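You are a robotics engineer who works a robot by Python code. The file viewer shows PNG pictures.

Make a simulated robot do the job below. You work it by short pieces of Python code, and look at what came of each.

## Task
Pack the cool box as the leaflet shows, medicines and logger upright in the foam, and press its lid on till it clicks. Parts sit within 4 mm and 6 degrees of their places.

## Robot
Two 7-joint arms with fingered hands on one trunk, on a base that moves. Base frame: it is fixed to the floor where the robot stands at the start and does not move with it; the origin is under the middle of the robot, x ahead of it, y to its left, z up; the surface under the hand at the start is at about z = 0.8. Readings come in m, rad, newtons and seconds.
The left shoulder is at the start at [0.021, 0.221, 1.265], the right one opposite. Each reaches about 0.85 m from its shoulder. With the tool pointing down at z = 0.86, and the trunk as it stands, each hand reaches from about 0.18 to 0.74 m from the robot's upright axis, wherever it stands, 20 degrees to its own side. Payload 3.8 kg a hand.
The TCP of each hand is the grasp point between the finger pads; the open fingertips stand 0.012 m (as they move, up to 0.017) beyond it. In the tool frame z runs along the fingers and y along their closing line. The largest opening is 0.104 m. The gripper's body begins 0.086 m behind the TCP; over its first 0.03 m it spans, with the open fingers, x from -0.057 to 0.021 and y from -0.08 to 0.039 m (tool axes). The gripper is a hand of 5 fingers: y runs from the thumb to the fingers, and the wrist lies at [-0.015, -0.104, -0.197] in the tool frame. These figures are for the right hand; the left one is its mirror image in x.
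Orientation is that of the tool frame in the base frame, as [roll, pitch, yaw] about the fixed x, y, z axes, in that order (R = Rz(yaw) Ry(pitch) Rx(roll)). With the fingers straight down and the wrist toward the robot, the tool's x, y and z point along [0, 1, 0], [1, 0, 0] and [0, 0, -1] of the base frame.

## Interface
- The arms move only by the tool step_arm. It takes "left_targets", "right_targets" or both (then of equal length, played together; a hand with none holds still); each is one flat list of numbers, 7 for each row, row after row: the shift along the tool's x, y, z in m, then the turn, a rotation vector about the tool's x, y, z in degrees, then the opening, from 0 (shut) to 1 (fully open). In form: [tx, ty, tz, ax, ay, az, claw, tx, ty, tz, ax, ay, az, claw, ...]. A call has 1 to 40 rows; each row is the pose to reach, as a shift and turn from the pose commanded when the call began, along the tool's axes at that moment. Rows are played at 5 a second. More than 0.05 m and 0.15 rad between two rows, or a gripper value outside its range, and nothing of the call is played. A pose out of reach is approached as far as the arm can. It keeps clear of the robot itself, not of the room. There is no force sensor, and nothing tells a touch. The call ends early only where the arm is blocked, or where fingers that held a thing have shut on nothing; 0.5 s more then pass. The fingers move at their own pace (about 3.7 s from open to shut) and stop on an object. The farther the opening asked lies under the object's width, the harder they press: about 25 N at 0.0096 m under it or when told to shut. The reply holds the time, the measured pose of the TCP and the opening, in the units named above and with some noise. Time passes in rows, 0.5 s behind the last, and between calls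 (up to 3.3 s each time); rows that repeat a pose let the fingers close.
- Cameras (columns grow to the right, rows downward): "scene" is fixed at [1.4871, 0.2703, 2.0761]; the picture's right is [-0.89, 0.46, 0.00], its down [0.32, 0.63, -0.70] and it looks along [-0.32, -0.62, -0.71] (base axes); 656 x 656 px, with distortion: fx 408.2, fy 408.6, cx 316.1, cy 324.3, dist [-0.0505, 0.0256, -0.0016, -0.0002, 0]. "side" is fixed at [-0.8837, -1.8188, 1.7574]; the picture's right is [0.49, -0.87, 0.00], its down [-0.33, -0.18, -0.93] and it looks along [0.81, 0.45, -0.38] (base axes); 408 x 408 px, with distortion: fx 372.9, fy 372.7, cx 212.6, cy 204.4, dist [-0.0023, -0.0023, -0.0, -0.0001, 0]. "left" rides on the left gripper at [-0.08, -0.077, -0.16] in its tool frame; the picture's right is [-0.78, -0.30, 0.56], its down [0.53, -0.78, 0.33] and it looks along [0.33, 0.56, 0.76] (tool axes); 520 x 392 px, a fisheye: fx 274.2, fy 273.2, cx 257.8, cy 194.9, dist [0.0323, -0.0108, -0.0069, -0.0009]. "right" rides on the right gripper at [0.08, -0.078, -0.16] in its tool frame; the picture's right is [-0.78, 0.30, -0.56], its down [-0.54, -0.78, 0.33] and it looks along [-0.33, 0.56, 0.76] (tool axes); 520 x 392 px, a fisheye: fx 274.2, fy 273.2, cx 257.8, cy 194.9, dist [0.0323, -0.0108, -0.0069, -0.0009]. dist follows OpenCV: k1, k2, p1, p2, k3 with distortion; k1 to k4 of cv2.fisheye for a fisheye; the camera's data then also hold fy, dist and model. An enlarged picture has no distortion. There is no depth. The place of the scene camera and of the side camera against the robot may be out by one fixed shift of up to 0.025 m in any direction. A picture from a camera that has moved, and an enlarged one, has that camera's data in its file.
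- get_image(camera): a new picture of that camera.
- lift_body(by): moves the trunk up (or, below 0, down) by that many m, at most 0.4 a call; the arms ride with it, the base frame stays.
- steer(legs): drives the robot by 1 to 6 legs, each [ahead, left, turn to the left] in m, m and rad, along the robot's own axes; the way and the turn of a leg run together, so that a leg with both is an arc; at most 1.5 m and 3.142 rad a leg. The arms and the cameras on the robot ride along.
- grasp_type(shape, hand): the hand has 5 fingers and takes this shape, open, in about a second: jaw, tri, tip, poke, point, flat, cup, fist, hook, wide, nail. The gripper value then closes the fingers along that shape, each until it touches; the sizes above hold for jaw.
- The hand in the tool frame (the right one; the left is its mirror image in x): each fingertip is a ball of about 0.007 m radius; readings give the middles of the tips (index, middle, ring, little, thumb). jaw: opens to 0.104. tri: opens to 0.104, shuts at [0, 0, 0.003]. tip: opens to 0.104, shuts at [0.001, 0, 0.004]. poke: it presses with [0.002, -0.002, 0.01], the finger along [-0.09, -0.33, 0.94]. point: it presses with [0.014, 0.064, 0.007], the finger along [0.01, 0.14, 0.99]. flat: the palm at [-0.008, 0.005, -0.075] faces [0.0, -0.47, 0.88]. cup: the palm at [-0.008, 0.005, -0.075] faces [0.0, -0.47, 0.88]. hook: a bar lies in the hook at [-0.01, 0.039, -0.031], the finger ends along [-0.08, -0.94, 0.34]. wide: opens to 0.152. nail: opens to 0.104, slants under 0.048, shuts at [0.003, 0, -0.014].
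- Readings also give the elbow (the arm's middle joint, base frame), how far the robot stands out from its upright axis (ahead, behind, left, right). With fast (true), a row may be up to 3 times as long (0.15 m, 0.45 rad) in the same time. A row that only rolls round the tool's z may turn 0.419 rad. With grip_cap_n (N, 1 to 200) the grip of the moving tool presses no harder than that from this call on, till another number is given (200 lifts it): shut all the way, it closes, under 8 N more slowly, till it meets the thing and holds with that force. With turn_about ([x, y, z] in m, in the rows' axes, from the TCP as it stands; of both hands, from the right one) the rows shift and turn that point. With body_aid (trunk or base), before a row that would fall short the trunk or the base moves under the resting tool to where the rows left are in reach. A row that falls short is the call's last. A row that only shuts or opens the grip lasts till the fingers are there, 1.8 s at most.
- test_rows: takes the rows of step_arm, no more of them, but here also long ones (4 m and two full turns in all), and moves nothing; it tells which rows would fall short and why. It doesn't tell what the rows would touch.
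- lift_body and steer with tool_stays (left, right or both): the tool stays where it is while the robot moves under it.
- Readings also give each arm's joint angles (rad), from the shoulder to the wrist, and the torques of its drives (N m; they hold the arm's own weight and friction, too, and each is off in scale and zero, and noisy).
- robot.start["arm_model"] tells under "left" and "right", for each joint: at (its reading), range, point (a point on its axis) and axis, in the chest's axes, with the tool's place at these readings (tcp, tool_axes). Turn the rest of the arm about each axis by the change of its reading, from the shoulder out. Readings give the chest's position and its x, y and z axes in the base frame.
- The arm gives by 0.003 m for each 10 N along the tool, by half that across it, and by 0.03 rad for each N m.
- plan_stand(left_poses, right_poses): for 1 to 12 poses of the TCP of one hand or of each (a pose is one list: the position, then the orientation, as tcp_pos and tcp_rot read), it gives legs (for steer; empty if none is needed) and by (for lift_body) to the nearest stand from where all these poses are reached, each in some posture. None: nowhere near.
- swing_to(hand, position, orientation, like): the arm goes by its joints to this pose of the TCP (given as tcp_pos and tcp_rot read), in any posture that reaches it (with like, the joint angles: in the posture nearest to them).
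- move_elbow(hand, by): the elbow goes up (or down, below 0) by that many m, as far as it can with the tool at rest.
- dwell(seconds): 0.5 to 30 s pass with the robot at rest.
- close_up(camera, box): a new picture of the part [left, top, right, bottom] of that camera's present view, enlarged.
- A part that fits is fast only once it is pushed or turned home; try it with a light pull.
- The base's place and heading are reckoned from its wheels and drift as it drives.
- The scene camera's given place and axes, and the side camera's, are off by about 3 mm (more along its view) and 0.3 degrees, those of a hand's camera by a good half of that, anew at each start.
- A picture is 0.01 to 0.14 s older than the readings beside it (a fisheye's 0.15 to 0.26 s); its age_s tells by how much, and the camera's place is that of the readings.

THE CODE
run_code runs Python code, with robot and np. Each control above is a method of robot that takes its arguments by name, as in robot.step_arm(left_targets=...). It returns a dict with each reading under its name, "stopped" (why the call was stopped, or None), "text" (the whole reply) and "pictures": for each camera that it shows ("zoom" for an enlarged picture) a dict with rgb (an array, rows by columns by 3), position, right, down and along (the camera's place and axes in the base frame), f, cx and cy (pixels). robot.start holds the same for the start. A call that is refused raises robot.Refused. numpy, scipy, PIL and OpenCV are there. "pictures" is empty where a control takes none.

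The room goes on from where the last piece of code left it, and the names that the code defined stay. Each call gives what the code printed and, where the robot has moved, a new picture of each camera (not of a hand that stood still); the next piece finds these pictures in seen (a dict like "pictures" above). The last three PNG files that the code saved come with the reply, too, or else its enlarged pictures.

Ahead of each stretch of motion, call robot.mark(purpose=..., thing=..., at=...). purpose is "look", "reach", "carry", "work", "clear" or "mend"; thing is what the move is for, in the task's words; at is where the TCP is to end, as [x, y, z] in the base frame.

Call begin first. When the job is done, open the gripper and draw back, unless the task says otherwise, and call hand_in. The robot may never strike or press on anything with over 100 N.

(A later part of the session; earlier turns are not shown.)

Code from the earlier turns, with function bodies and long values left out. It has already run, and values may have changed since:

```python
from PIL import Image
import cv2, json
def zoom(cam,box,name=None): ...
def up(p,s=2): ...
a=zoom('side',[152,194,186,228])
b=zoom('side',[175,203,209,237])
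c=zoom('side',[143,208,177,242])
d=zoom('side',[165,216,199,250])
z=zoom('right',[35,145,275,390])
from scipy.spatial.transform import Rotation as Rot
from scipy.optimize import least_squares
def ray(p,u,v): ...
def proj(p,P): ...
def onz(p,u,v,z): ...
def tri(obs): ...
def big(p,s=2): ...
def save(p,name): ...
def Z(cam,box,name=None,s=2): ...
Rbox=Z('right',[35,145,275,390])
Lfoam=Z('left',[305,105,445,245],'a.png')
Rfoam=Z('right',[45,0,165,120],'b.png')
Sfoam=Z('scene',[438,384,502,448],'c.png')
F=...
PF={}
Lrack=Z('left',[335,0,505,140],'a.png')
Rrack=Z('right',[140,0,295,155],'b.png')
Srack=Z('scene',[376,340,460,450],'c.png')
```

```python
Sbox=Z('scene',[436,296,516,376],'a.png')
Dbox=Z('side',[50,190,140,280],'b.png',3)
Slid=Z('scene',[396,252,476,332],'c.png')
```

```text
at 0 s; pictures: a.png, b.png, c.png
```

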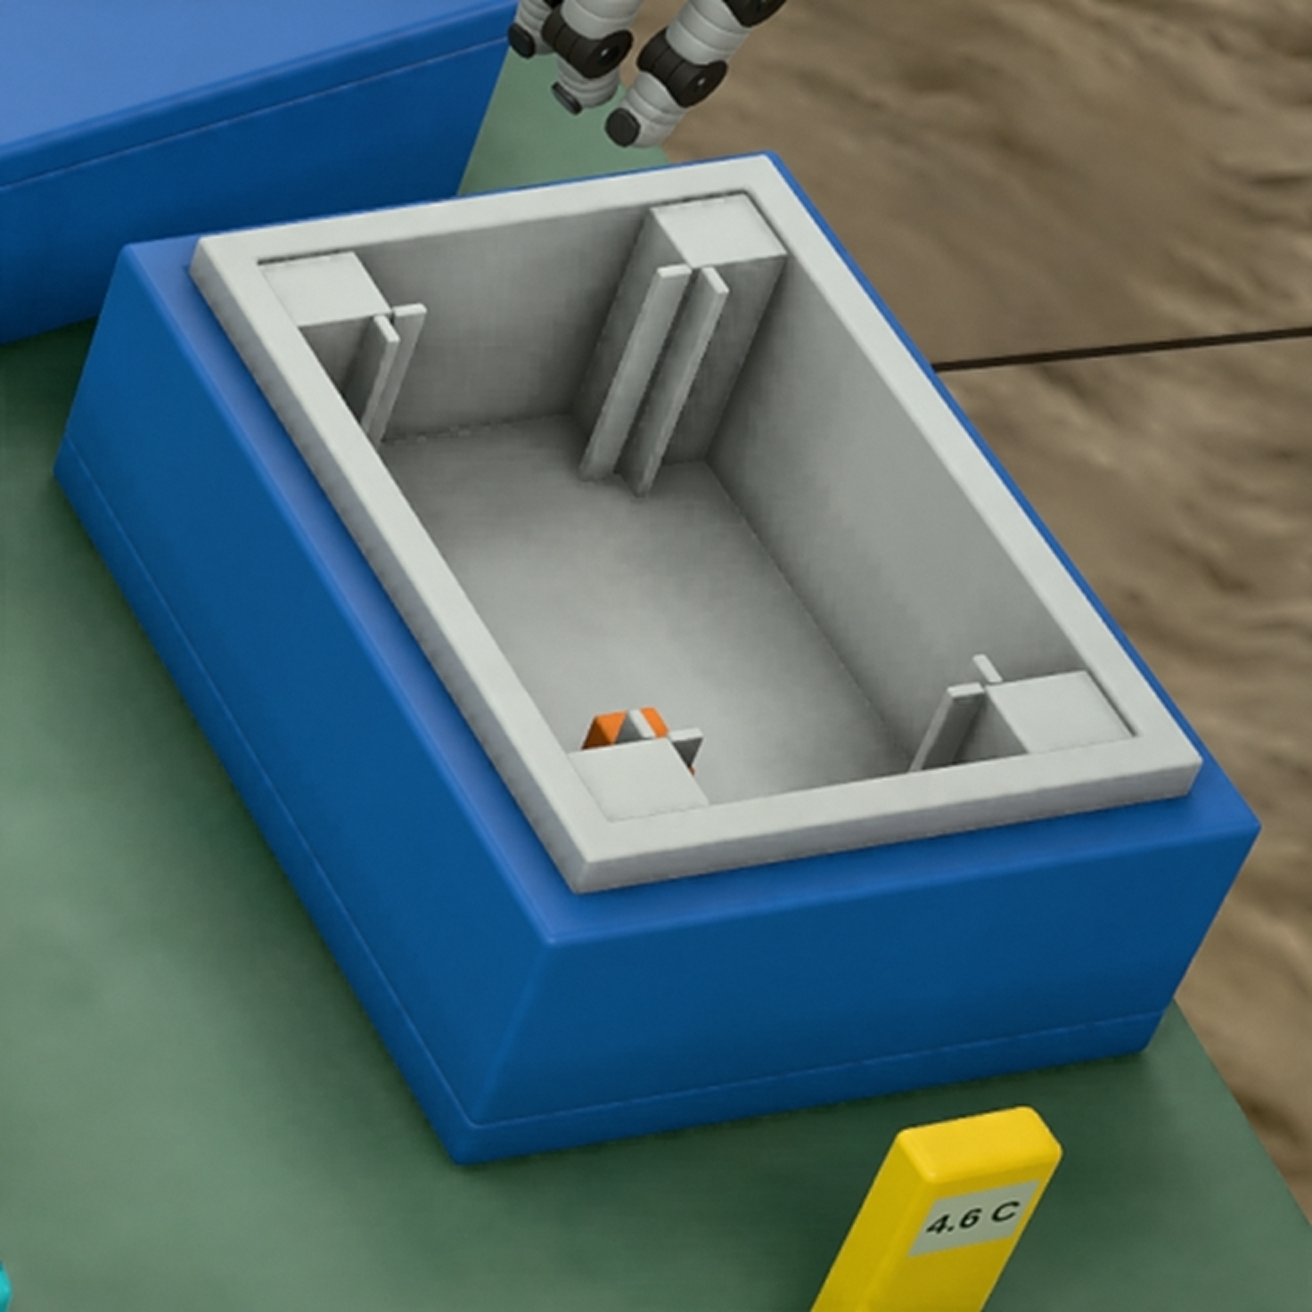

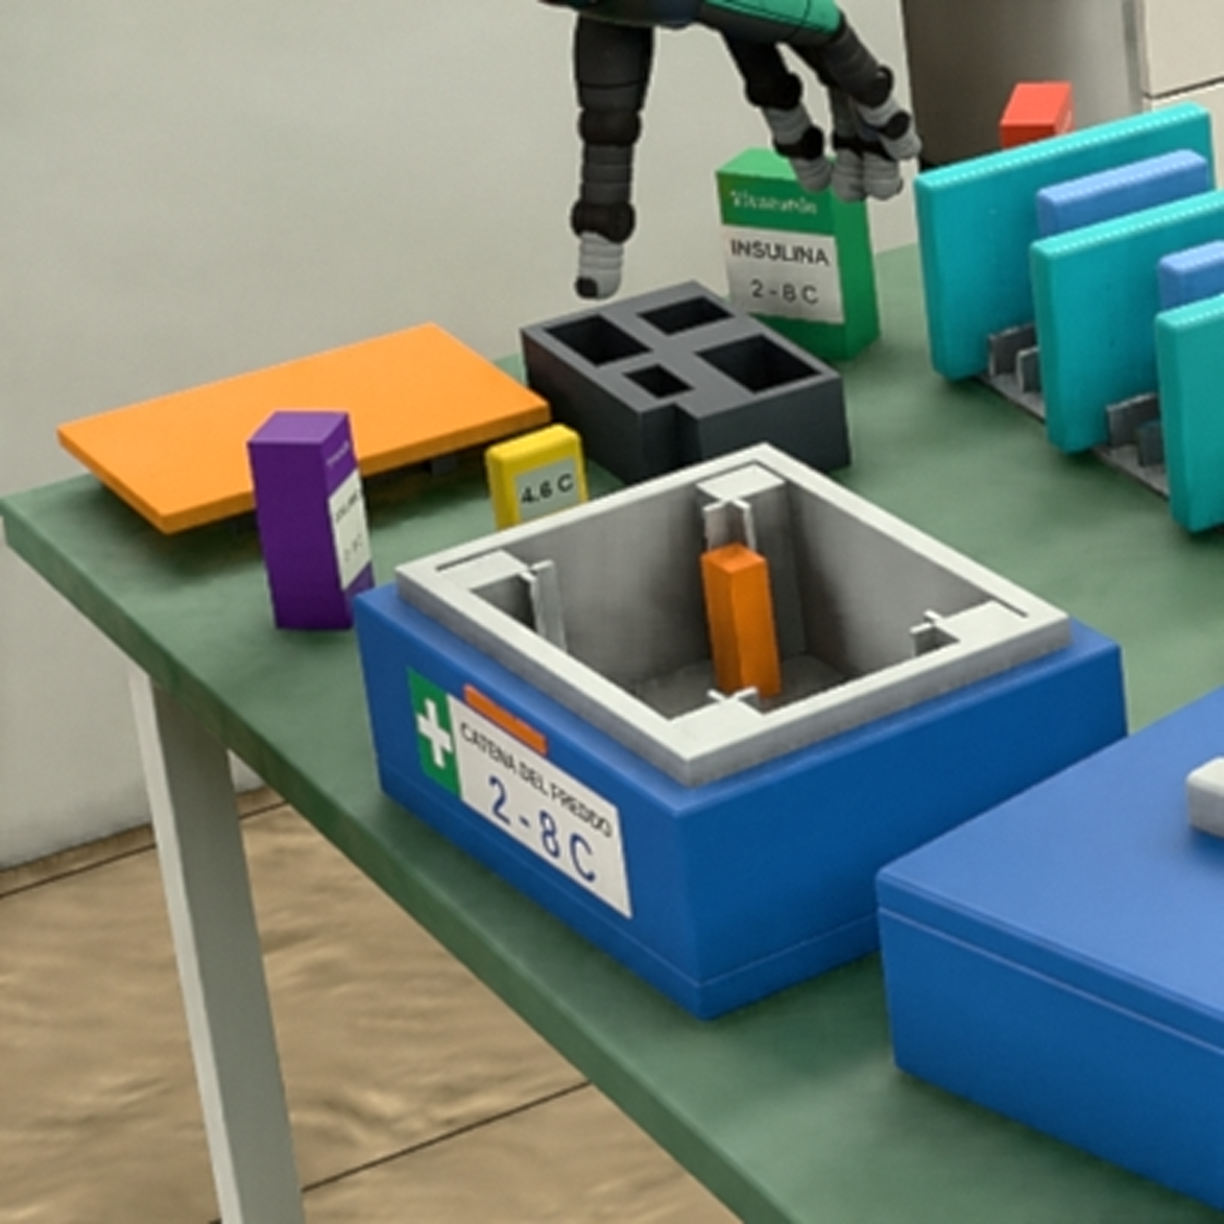

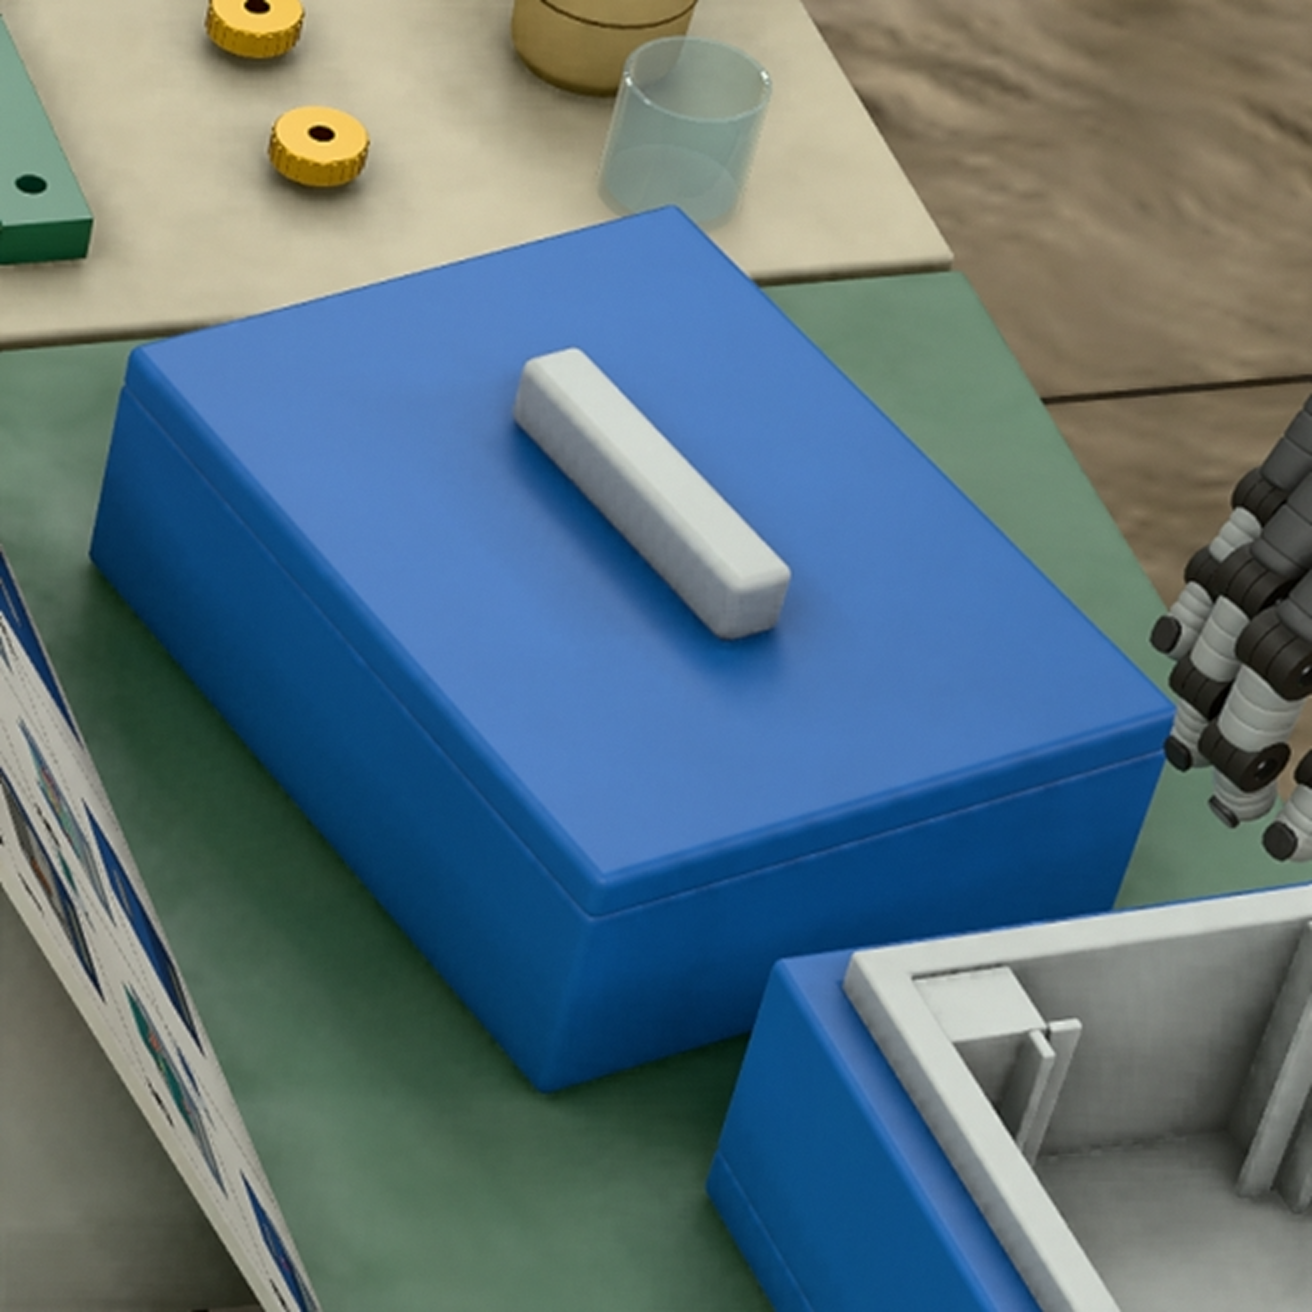

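```python
Ldiv=Z('left',[305,195,515,345],'a.png')
Rdiv=Z('right',[0,90,105,195],'b.png')
Sdiv=Z('scene',[474,358,566,450],'c.png')
```

```text
at 0 s; pictures: a.png, b.png, c.png
```

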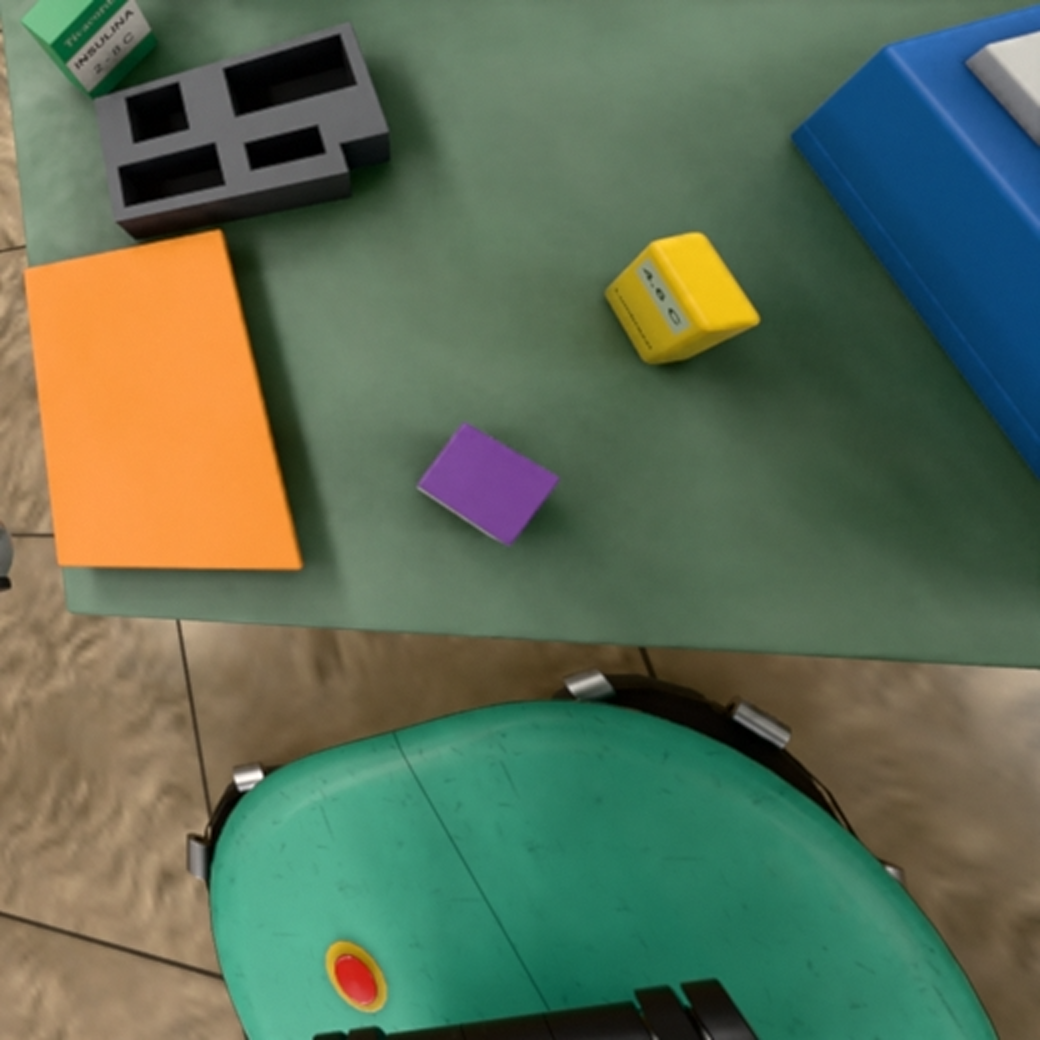

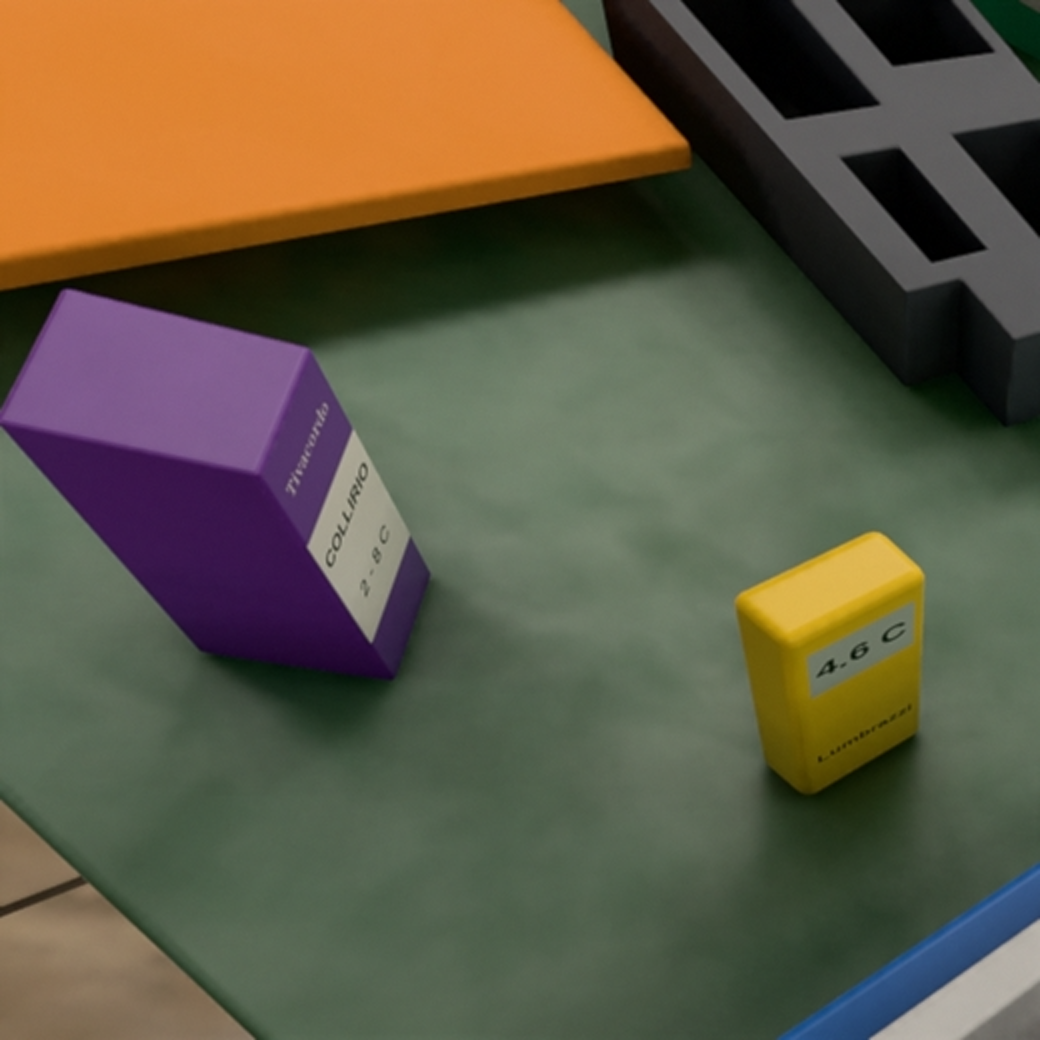

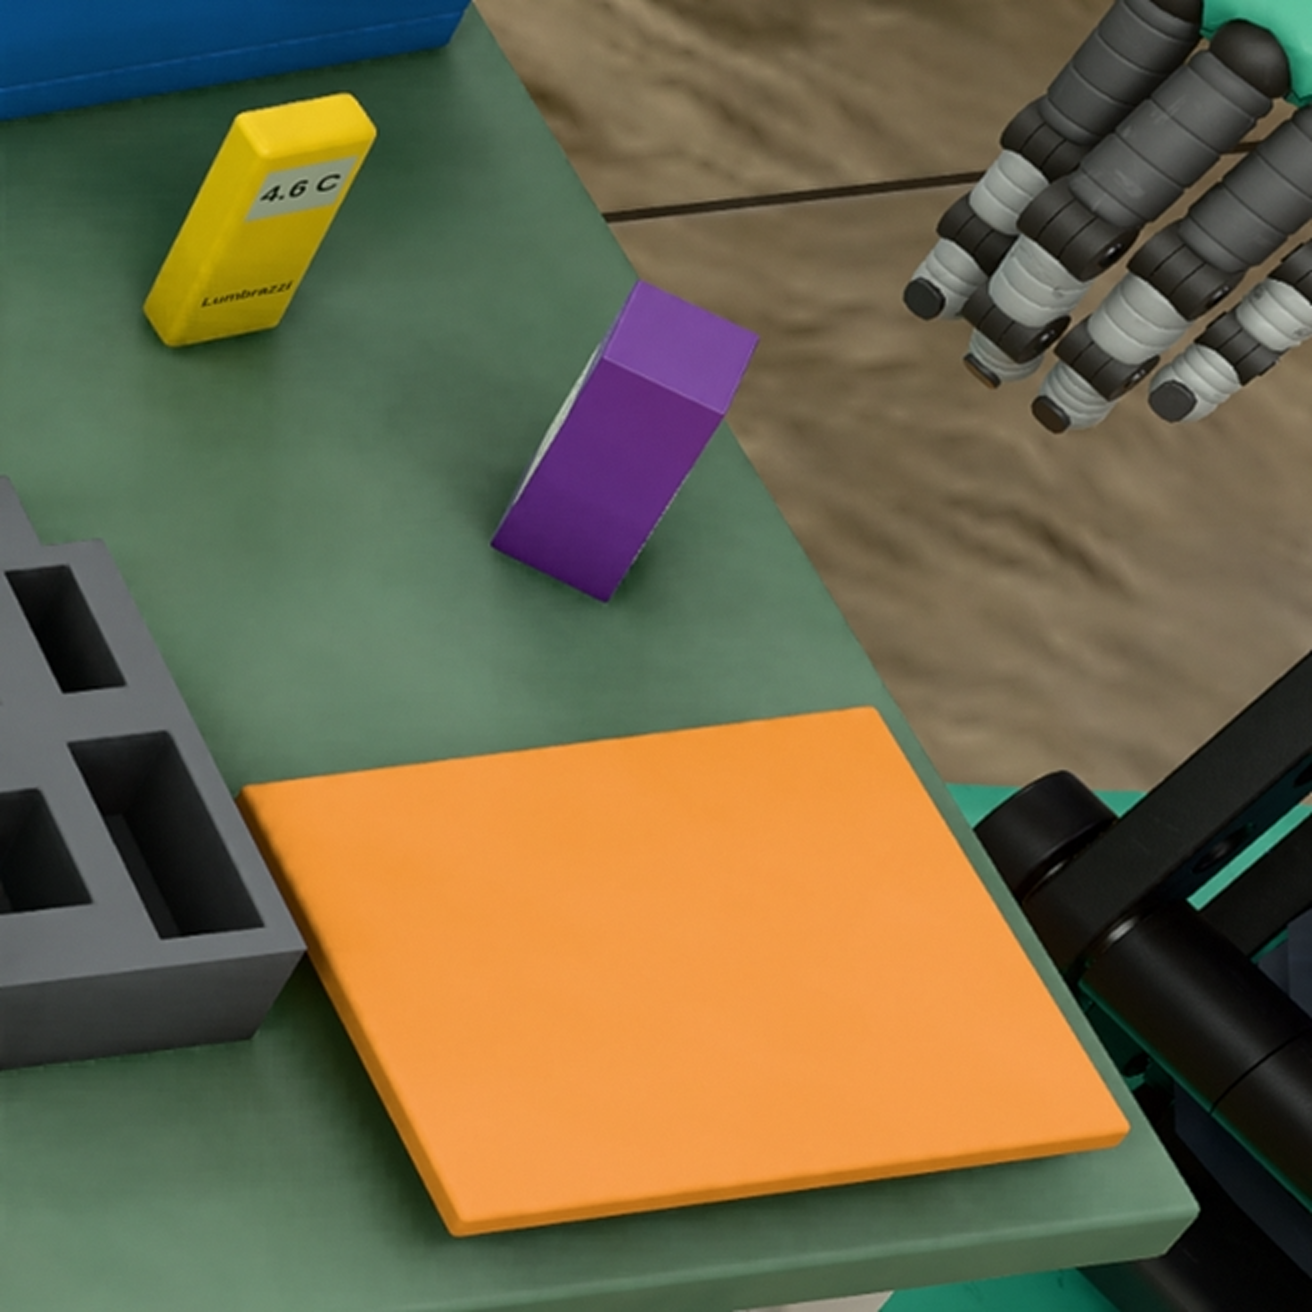

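```python
OBS={}
def add(k,*obs): OBS.setdefault(k,[]).extend(obs)
for k,(l,r,s) in F.items():
    if l: add(k,('L',Lfoam,*l))
    if r: add(k,('R',Rfoam,*r))
    if s: add(k,('S',Sfoam,*s))
def many(c,p,d):
    for k,uv in d.items(): add(k,(c,p,*uv))
many('R',Rbox,dict(wNL=(331,341),wFL=(699,79),wNR=(814,738),iNL=(396,337),iFL=(699,111),iNR=(813,687),bNL=(262,350),bFL=(694,57),bNR=(805,785),cNL=(519,326),cFL=(693,185),cNR=(808,587),cFR=(927,413),kFR=(722,232),kbNR=(670,280),lidbNL=(890,748)))
many('S',Sbox,dict(wNL=(1202,762),wFL=(589,862),wFR=(201,238),wNR=(765,155),iNL=(1137,736),iFL=(607,822),iFR=(257,261),iNR=(749,190),bNL=(1261,826),bFL=(550,943),bFR=(124,245),bNR=(776,152),oNL=(1143,1049),oFL=(459,1165),oFR=(53,468),cNL=(984,684),cFL=(667,739),cFR=(391,311),cNR=(692,266),kFR=(597,715),kNR=(655,708)))
many('D',Dbox,dict(wNL=(396,569),wFL=(765,443),wFR=(1070,615),wNR=(689,761),iNL=(434,569),iFL=(756,462),iFR=(1030,616),bNL=(352,598),bFR=(1119,645),bNR=(683,815),oNL=(382,790),kFR=(767,559),kNR=(730,573),
  G=(520,328),A=(693,280),B=(841,374),C=(698,418),E=(638,414),Bb=(851,463),dNL=(57,428),dFL=(430,322),dFR=(550,405),dNR=(164,517),pN=(248,441),pR=(322,443),pF=(348,412),pL=(275,411),pbN=(275,628),pbR=(351,629),gt4=(716,169),gb3=(846,361)))
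many('L',Ldiv,dict(oFL=(792,137),bFL=(887,45),wFL=(988,43),dFL=(25,269),dFR=(220,229),dNR=(302,569),dNL=(58,565),pF=(466,423),pR=(559,478),pN=(510,545),pL=(418,486)))
many('R',Rdiv,dict(dFR=(690,143),pL=(66,289),pF=(309,348),pR=(260,474),pN=(-2,419),pbN=(202,651),pbR=(393,679),pbF=(431,576)))
many('R',Rfoam,dict(dFL=(106,324),dFR=(418,670)))
many('L',Lfoam,dict(dFL=(52,863),dFR=(477,777),rbR=(249,160),rbF=(285,104),rbN=(124,140)))
many('S',Sdiv,dict(dFR=(244,786),dNR=(875,707),dNL=(1130,1129),dFL=(460,1222),pR=(640,280),pN=(760,335),pL=(724,414),pF=(602,358),pbF=(491,545),pbL=(607,602)))
many('S',Srack,dict(rtF=(715,918),rtR=(801,956),rtN=(735,1106),rtL=(648,1068),rbN=(675,1268),rbL=(591,1227),rackFL=(519,1006),rackNL=(899,959),leafN=(684,67),leafF=(158,122)))
many('R',Rrack,dict(rtR=(281,97),rtF=(354,134),rtL=(342,29),rackNL=(164,434),rackNR=(634,997),rackFR=(791,881)))
many('L',Lfoam,dict(rackNL=(413,252)))
many('L',Lrack,dict(rackNR=(522,866),leafN=(779,847),leafF=(595,671),rtF=(50,899),rtR=(40,926)))
many('R',Rbox,dict(leafN=(947,170)))
many('D',Dbox,dict(rtL=(1072,82),rtN=(1018,84),rtR=(1000,122),rtF=(1056,120)))
many('S',Slid,dict(lidNL=(1174,704))); many('D',Dbox,dict(lidNL=(877,872),lidbNL=(897,1066)))
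groups={'foamtop':['A','B','C','D','E','G']+[a+str(i) for a in 'gpry' for i in (1,2,3,4)],
 'rim':['wNL','wFL','wFR','wNR','iNL','iFL','iFR','iNR'],'blue':['bNL','bFL','bFR','bNR'],'div':['dNL','dFL','dFR','dNR'],
 'table':['Bb','Cb','Eb','Gb','gb3','pbN','pbR','pbF','rbN','oFL','oNL','lidbNL'],'gt':['gt1','gt2','gt3','gt4'],'pt':['pN','pL','pF','pR'],'rt':['rtN','rtL','rtF','rtR']}
def corr(p,c):
    q=dict(p); R=Rot.from_rotvec(c[3:6]).as_matrix()
    q['position']=np.array(p['position'])+c[:3]
    for k in ('right','down','along'): q[k]=R@np.array(p[k])
    return q
keys=[k for k in OBS if len({o[0] for o in OBS[k]})>=2]
X0=np.array([tri([o[1:] for o in OBS[k]])[0] for k in keys])
cams='LRSD'
def resid(x,verbose=False):
    C={c:x[6*i:6*i+6] for i,c in enumerate(cams)}; sh=x[24:27]; X=x[27:].reshape(-1,3); r=[]
    cache={}
    for k,P in zip(keys,X):
        for c,p,u,v in OBS[k]:
            if id(p) not in cache: cache[id(p)]=corr(p,C[c])
            e=(proj(cache[id(p)],P)[0]-(u,v)); r+=list(e/1.5)
            if verbose and np.abs(e).max()>3: print(k,c,e)
    for c in 'LR': r+=list(C[c][:3]/0.0015)+list(C[c][3:]/0.003)
    for c in 'SD': r+=list((C[c][:3]-sh)/0.004)+list(C[c][3:]/0.005)
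    r+=list(sh/0.015)
    for g,ks in groups.items():
        z=np.array([X[keys.index(k),2] for k in ks if k in keys]); r+=list((z-z.mean())/0.0004)
    return np.array(r)
sol=least_squares(resid,np.r_[np.zeros(27),X0.ravel()],loss='soft_l1',x_scale=0.001,max_nfev=30)
resid(sol.x,True)
CC={c:sol.x[6*i:6*i+6] for i,c in enumerate(cams)};print(CC,sol.x[24:27])
PT=dict(zip(keys,sol.x[27:].reshape(-1,3)))
for g,ks in groups.items(): print(g,np.array([PT[k][2] for k in ks if k in PT]))
for k in keys[32:]: print(k,PT[k])
```

```text
gb3 R [-5.7966  1.1745]
bNR S [-3.0323 -0.616 ]
bNR D [-4.7464 -0.4197]
cNR R [4.2352 0.2854]
dFL D [3.1363 1.5321]
dFL S [ 3.3801 -0.4399]
lidNL D [4.463  0.0691]
{'L': array([ 0.002 , -0.0012, -0.0119,  0.0035, -0.0016, -0.0006]), 'R': array([ 0.0003, -0.0028, -0.0054,  0.0003, -0.0005, -0.0007]), 'S': array([ 0.0028,  0.0048,  0.0083,  0.0011, -0.0009,  0.0017]), 'D': array([-0.0025,  0.0018,  0.0065,  0.0019, -0.0002, -0.0011])} [0.0001 0.0027 0.0059]
foamtop [0.8357 0.8355 0.8355 0.8356 0.8355 0.8357 0.8358 0.836  0.836  0.8357 0.8357 0.8359 0.8357 0.8358 0.8357 0.8357 0.8356 0.8358 0.8358 0.8358 0.8359 0.8359]
rim [0.8898 0.8901 0.89   0.8897 0.8898 0.8895 0.8898 0.8901]
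blue [0.8774 0.8776 0.8774 0.8774]
div [0.8201 0.8201 0.8203 0.82  ]
table [0.7915 0.7917 0.7916 0.7916 0.7917 0.7917 0.7917 0.7914 0.7917 0.7916 0.7918 0.7918]
gt [0.8826 0.8828 0.8827 0.883 ]
pt [0.879  0.8787 0.8786 0.8786]
rt [0.8832 0.8832 0.8833 0.8833]
wFL [ 0.4785 -0.3727  0.8901]
wNR [ 0.2621 -0.544   0.8897]
iNL [ 0.3298 -0.3431  0.8898]
iFL [ 0.4648 -0.3808  0.8895]
iNR [ 0.2764 -0.5354  0.8901]
bNL [ 0.3126 -0.3136  0.8774]
bFL [ 0.4942 -0.364   0.8776]
bNR [ 0.2464 -0.5526  0.8774]
cNL [ 0.3498 -0.3733  0.8891]
cFL [ 0.4318 -0.3959  0.8881]
cNR [ 0.3073 -0.5215  0.8872]
cFR [ 0.3909 -0.5437  0.8885]
kFR [ 0.4266 -0.4196  0.8707]
lidbNL [ 0.2569 -0.6359  0.7918]
wFR [ 0.4184 -0.5872  0.89  ]
iFR [ 0.4108 -0.5737  0.8898]
bFR [ 0.427  -0.6033  0.8774]
oNL [ 0.3131 -0.3134  0.7918]
oFL [ 0.4937 -0.3636  0.7916]
kNR [ 0.4113 -0.4152  0.87  ]
dNL [0.4466 0.033  0.8201]
dFL [ 0.6123 -0.0237  0.8201]
dFR [ 0.5717 -0.1405  0.8203]
dNR [ 0.4062 -0.0832  0.82  ]
pN [ 0.3928 -0.1623  0.879 ]
pR [ 0.407  -0.1903  0.8786]
pF [ 0.4346 -0.176   0.8786]
pL [ 0.4205 -0.1482  0.8787]
pbN [ 0.3926 -0.1627  0.7917]
pbR [ 0.407  -0.1901  0.7917]
pbF [ 0.4342 -0.1766  0.7914]
rbN [ 0.8652 -0.1657  0.7917]
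rtF [ 0.8331 -0.2168  0.8833]
rtR [ 0.8187 -0.1955  0.8833]
rtN [ 0.8647 -0.1662  0.8832]
rtL [ 0.8793 -0.1868  0.8832]
rackNL [ 0.7437 -0.2159  0.7952]
leafN [ 0.5792 -0.539   0.7946]
leafF [ 0.7605 -0.603   0.7939]
rackNR [ 0.6537 -0.4697  0.7974]
lidNL [ 0.2575 -0.6384  0.8719]
at 0 s; pictures: none, as the robot has not moved
```

```python
sol=least_squares(resid,np.r_[np.zeros(27),X0.ravel()],x_scale=0.001,max_nfev=30)
r=resid(sol.x,True);print(sol.cost,len(r)-len(sol.x))
CC={c:sol.x[6*i:6*i+6] for i,c in enumerate(cams)};print(CC,sol.x[24:27])
PT=dict(zip(keys,sol.x[27:].reshape(-1,3)))
for g,ks in groups.items(): print(g,np.array([PT[k][2] for k in ks if k in PT]).mean())
Dh=Z('side',[70,165,130,225],'a.png',3)
Db=Z('side',[0,150,240,390],'b.png',2)
Sb=Z('scene',[456,150,656,540],'c.png',2)
```

```text
gb3 R [-4.1589  1.4151]
bNR S [-3.2532 -0.7826]
bNR D [-4.2448 -0.497 ]
cNR R [3.4348 0.6491]
dFL D [3.0877 1.1822]
lidNL D [3.6442 0.107 ]
86.95354828396925 271
{'L': array([ 0.0006,  0.0005, -0.0032,  0.0047, -0.0013,  0.0001]), 'R': array([-0.0006, -0.0005,  0.003 ,  0.0013, -0.0003,  0.0001]), 'S': array([-0.001 ,  0.0058,  0.0157,  0.0019, -0.0008,  0.0022]), 'D': array([-0.0011,  0.0065,  0.0161,  0.0012,  0.0002, -0.0006])} [-0.001   0.006   0.0154]
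foamtop 0.8452338448701874
rim 0.8992758263779678
blue 0.8868847213115765
div 0.8297128776311204
table 0.801201825497985
gt 0.8921677273827061
pt 0.8881355682073366
rt 0.8925668916870699
at 0 s; pictures: a.png, b.png, c.png
```

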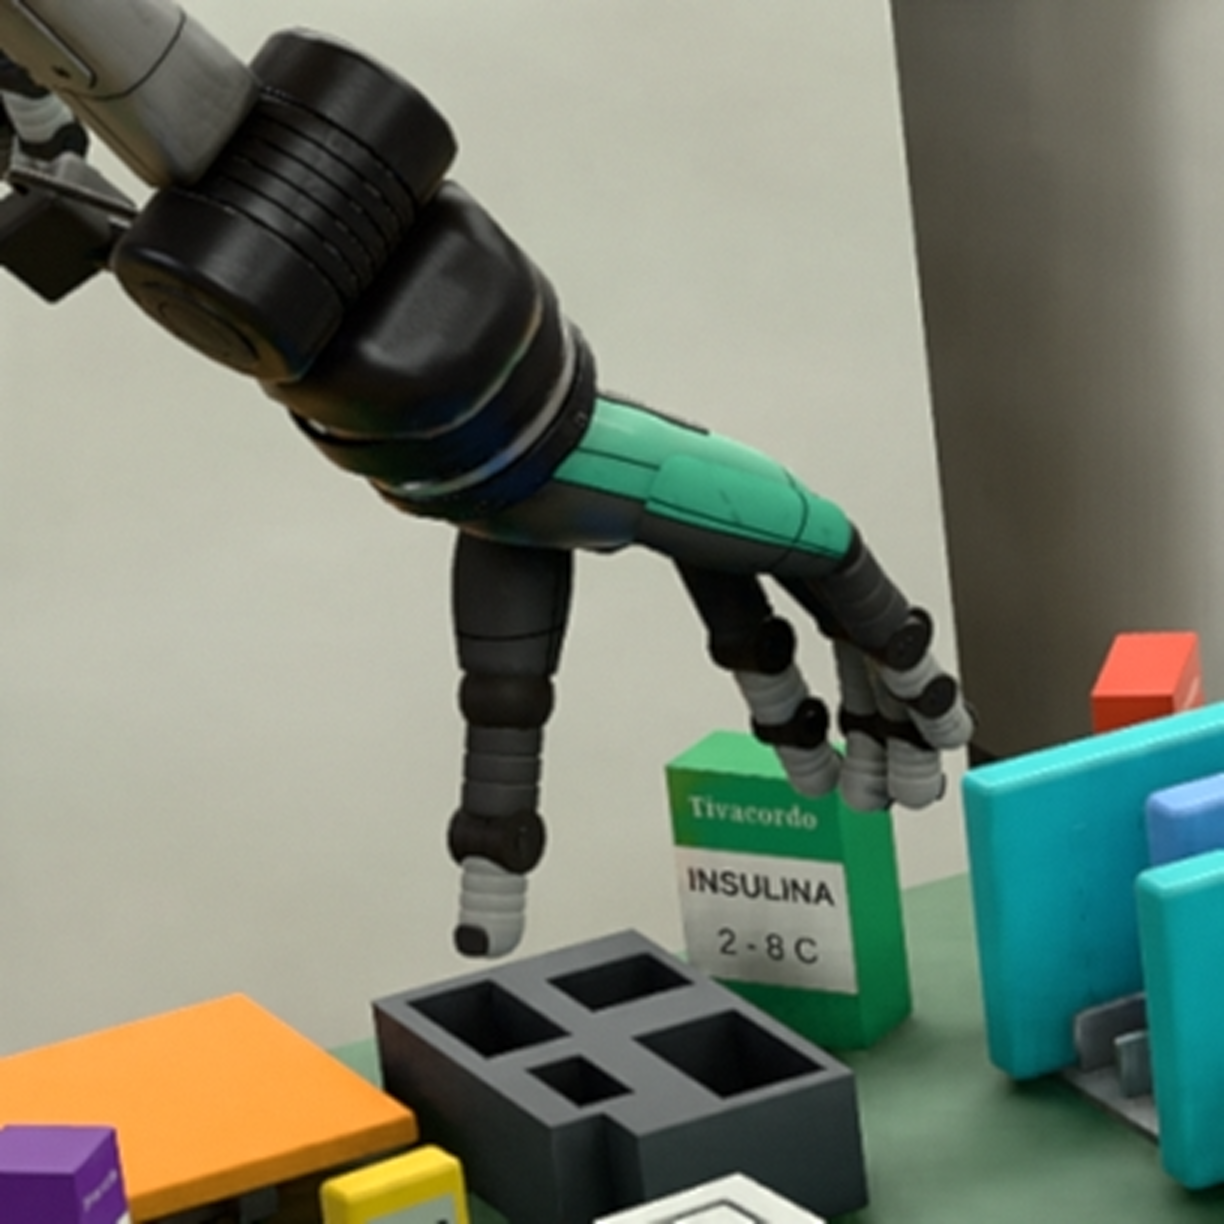

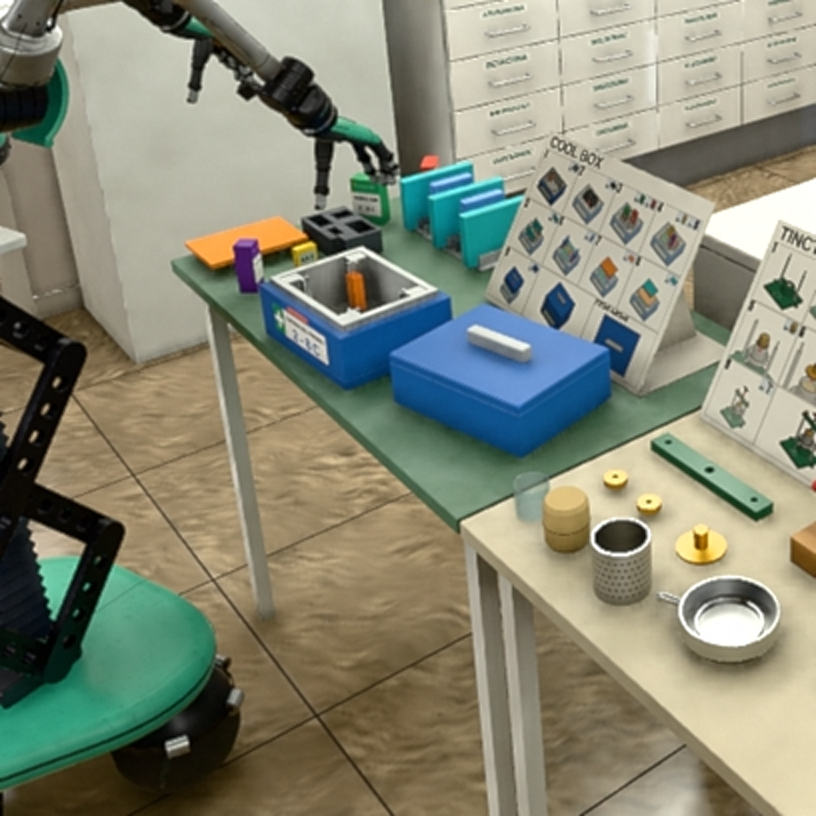

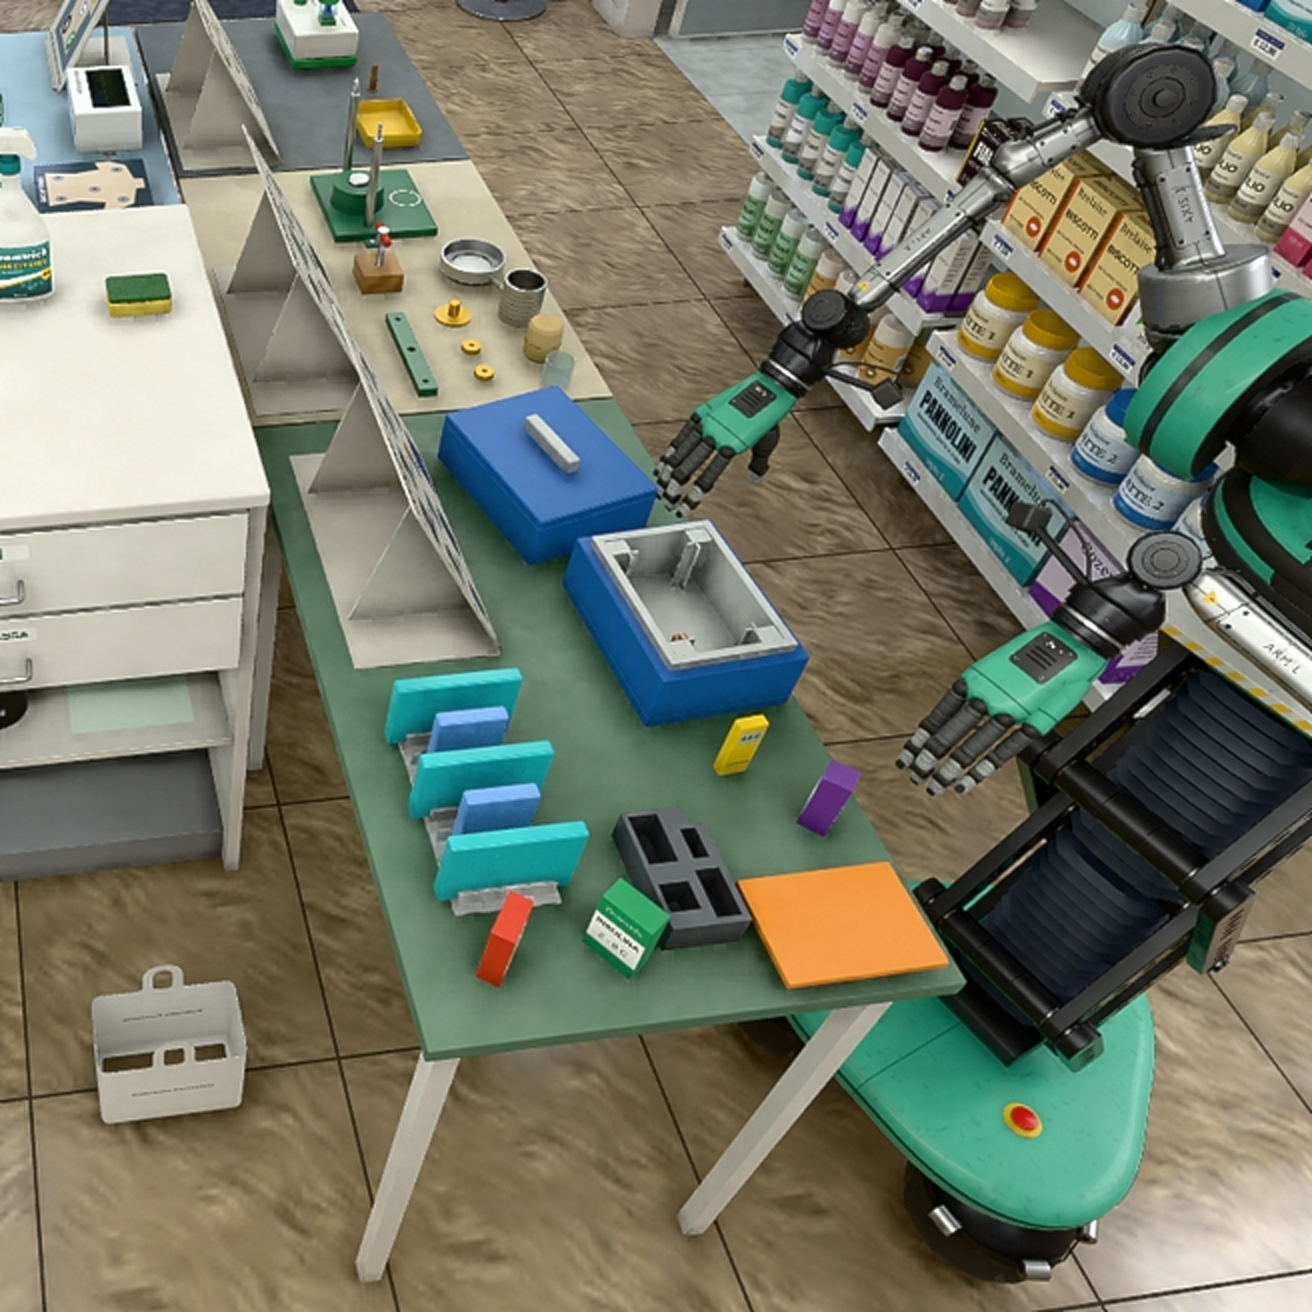

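```python
cS=lambda p:corr(p,CC['S']); cD=lambda p:corr(p,CC['D']); cL=lambda p:corr(p,CC['L']); cR=lambda p:corr(p,CC['R'])
print('knee',tri([(cD(Db),68,358),(cS(Sb),1045,752)]),tri([(cD(Db),108,533),(cS(Sb),935,900)]))
print('leg',onz(cS(Sb),692,1232,0),onz(cD(Db),266,615,0),onz(cS(Sb),368,1278,0))
print('table',onz(cS(Sdiv),1199,1209,.801),onz(cS(Sb),428,1051,.801),onz(cD(Db),459,521,.801))
print('leaflet top',tri([(cD(Db),551,133),(cS(Sb),410,510)]),tri([(cD(Db),715,203),(cS(Sb),345,325)]))
def pose(r,h): return np.array(r[h+'_tcp_pos']),Rot.from_euler('xyz',r[h+'_tcp_rot']).as_matrix()
st=robot.start
def drawtips(p,r,hs=('left','right')):
    im=p['rgb'].copy()
    for h in hs:
        t,R=pose(r,h)
        for q in r[h+'_fingertips']:
            P=t+R@np.array(q); uv=proj(p,P)[0]; rad=0.007*p['f']/((P-p['position'])@p['along'])
            if np.abs(uv).max()<1e4: cv2.circle(im,(int(uv[0]),int(uv[1])),int(abs(rad)),(255,0,0),1)
    return im
save(np.hstack([drawtips(cD(Dh),st)[600:1000,400:1000],drawtips(cS(Sdiv),st)[100:500,850:1300],drawtips(cS(Slid),st)[500:900,1050:1312]]),'a.png')
o=np.mean([PT[k] for k in ('wNL','wFL','wFR','wNR')],0)
vv=(PT['wNL']-PT['wNR']+PT['wFL']-PT['wFR']); th=np.arctan2(vv[1],vv[0])-np.pi/2
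def Rz(a): return Rot.from_euler('z',a).as_matrix()
print(o,np.degrees(th))
for k in keys:
    if k[0] in 'wibock' and len(k)==3: print(k,(Rz(th).T@(PT[k]-o)*1000).round(1))
o2=(PT['B']+PT['G'])/2; vv=PT['A']-PT['B']; th2=np.arctan2(vv[1],vv[0])-np.pi/2
print(o2,np.degrees(th2))
for k in groups['foamtop']: print(k,(Rz(th2).T@(PT[k]-o2)*1000).round(1))
```

```text
knee (array([ 0.1012, -0.1132,  0.8082]), [2.4, 2.4]) (array([ 0.1027, -0.1096,  0.4822]), [4.4, 4.4])
leg [0.4604 0.0104 0.    ] [0.4569 0.0045 0.    ] [ 0.9236 -0.1542  0.    ]
table [0.4238 0.0526 0.801 ] [ 0.9684 -0.1402  0.801 ] [ 0.0871 -0.8933  0.801 ]
leaflet top (array([ 0.7175, -0.5915,  1.0627]), [4.5, 4.5]) (array([ 0.5852, -0.9623,  1.0535]), [13.3, 13.3])
[ 0.3691 -0.4554  0.8993] -15.531785961479388
wNL [-81.1 110.8  -0.1]
wFL [ 81.1 111.2   0.2]
wNR [ -80.9 -111.2   -0.2]
iNL [-69.7  99.9  -0.1]
iFL [70.2 99.8 -0.4]
iNR [-69.5 -99.1   0.2]
bNL [-94.2 123.6 -12.5]
bFL [ 93.8 123.7 -12.3]
bNR [ -93.6 -123.7  -12.5]
cNL [-42.5  76.2  -0.9]
cFL [42.5 76.4 -1.9]
cNR [-43.8 -77.5  -3.1]
cFR [ 42.7 -76.6  -1.5]
kFR [ 43.9  52.2 -19.2]
wFR [  80.9 -110.8    0.1]
iFR [ 70.1 -99.9  -0.1]
bFR [  93.6 -124.   -12.4]
oNL [-93.8 124.  -98. ]
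oFL [ 93.2 124.1 -98.1]
kNR [ 28.   52.4 -19.8]
[ 0.6172 -0.1735  0.8451] -19.378601097683948
A [43.2 73.   0.2]
B [ 43.2 -72.8  -0.2]
C [-26.5 -73.1  -0.1]
D [-26.7 -51.1   0. ]
E [-43.4 -50.7  -0.1]
G [-43.2  72.8   0.2]
g1 [37.8 -5.3  0.2]
g2 [ 37.6 -67.2   0.4]
g3 [  4.1 -66.8   0.4]
g4 [ 4.5 -5.3  0.1]
p1 [37.9 53.5  0.2]
p2 [37.6 19.9  0.3]
p3 [ 4.3 20.1  0.2]
p4 [ 4.5 53.8  0.2]
r1 [-8.1 65.7  0.1]
r2 [-8.4  7.9  0.2]
r3 [-35.7   8.2   0.1]
r4 [-35.4  65.8   0.3]
y1 [-13.3  -6.4   0.2]
y2 [-13.4 -43.9   0.2]
y3 [-30.9 -43.9   0.3]
y4 [-30.8  -6.2   0.3]
at 0 s; pictures: a.png
```

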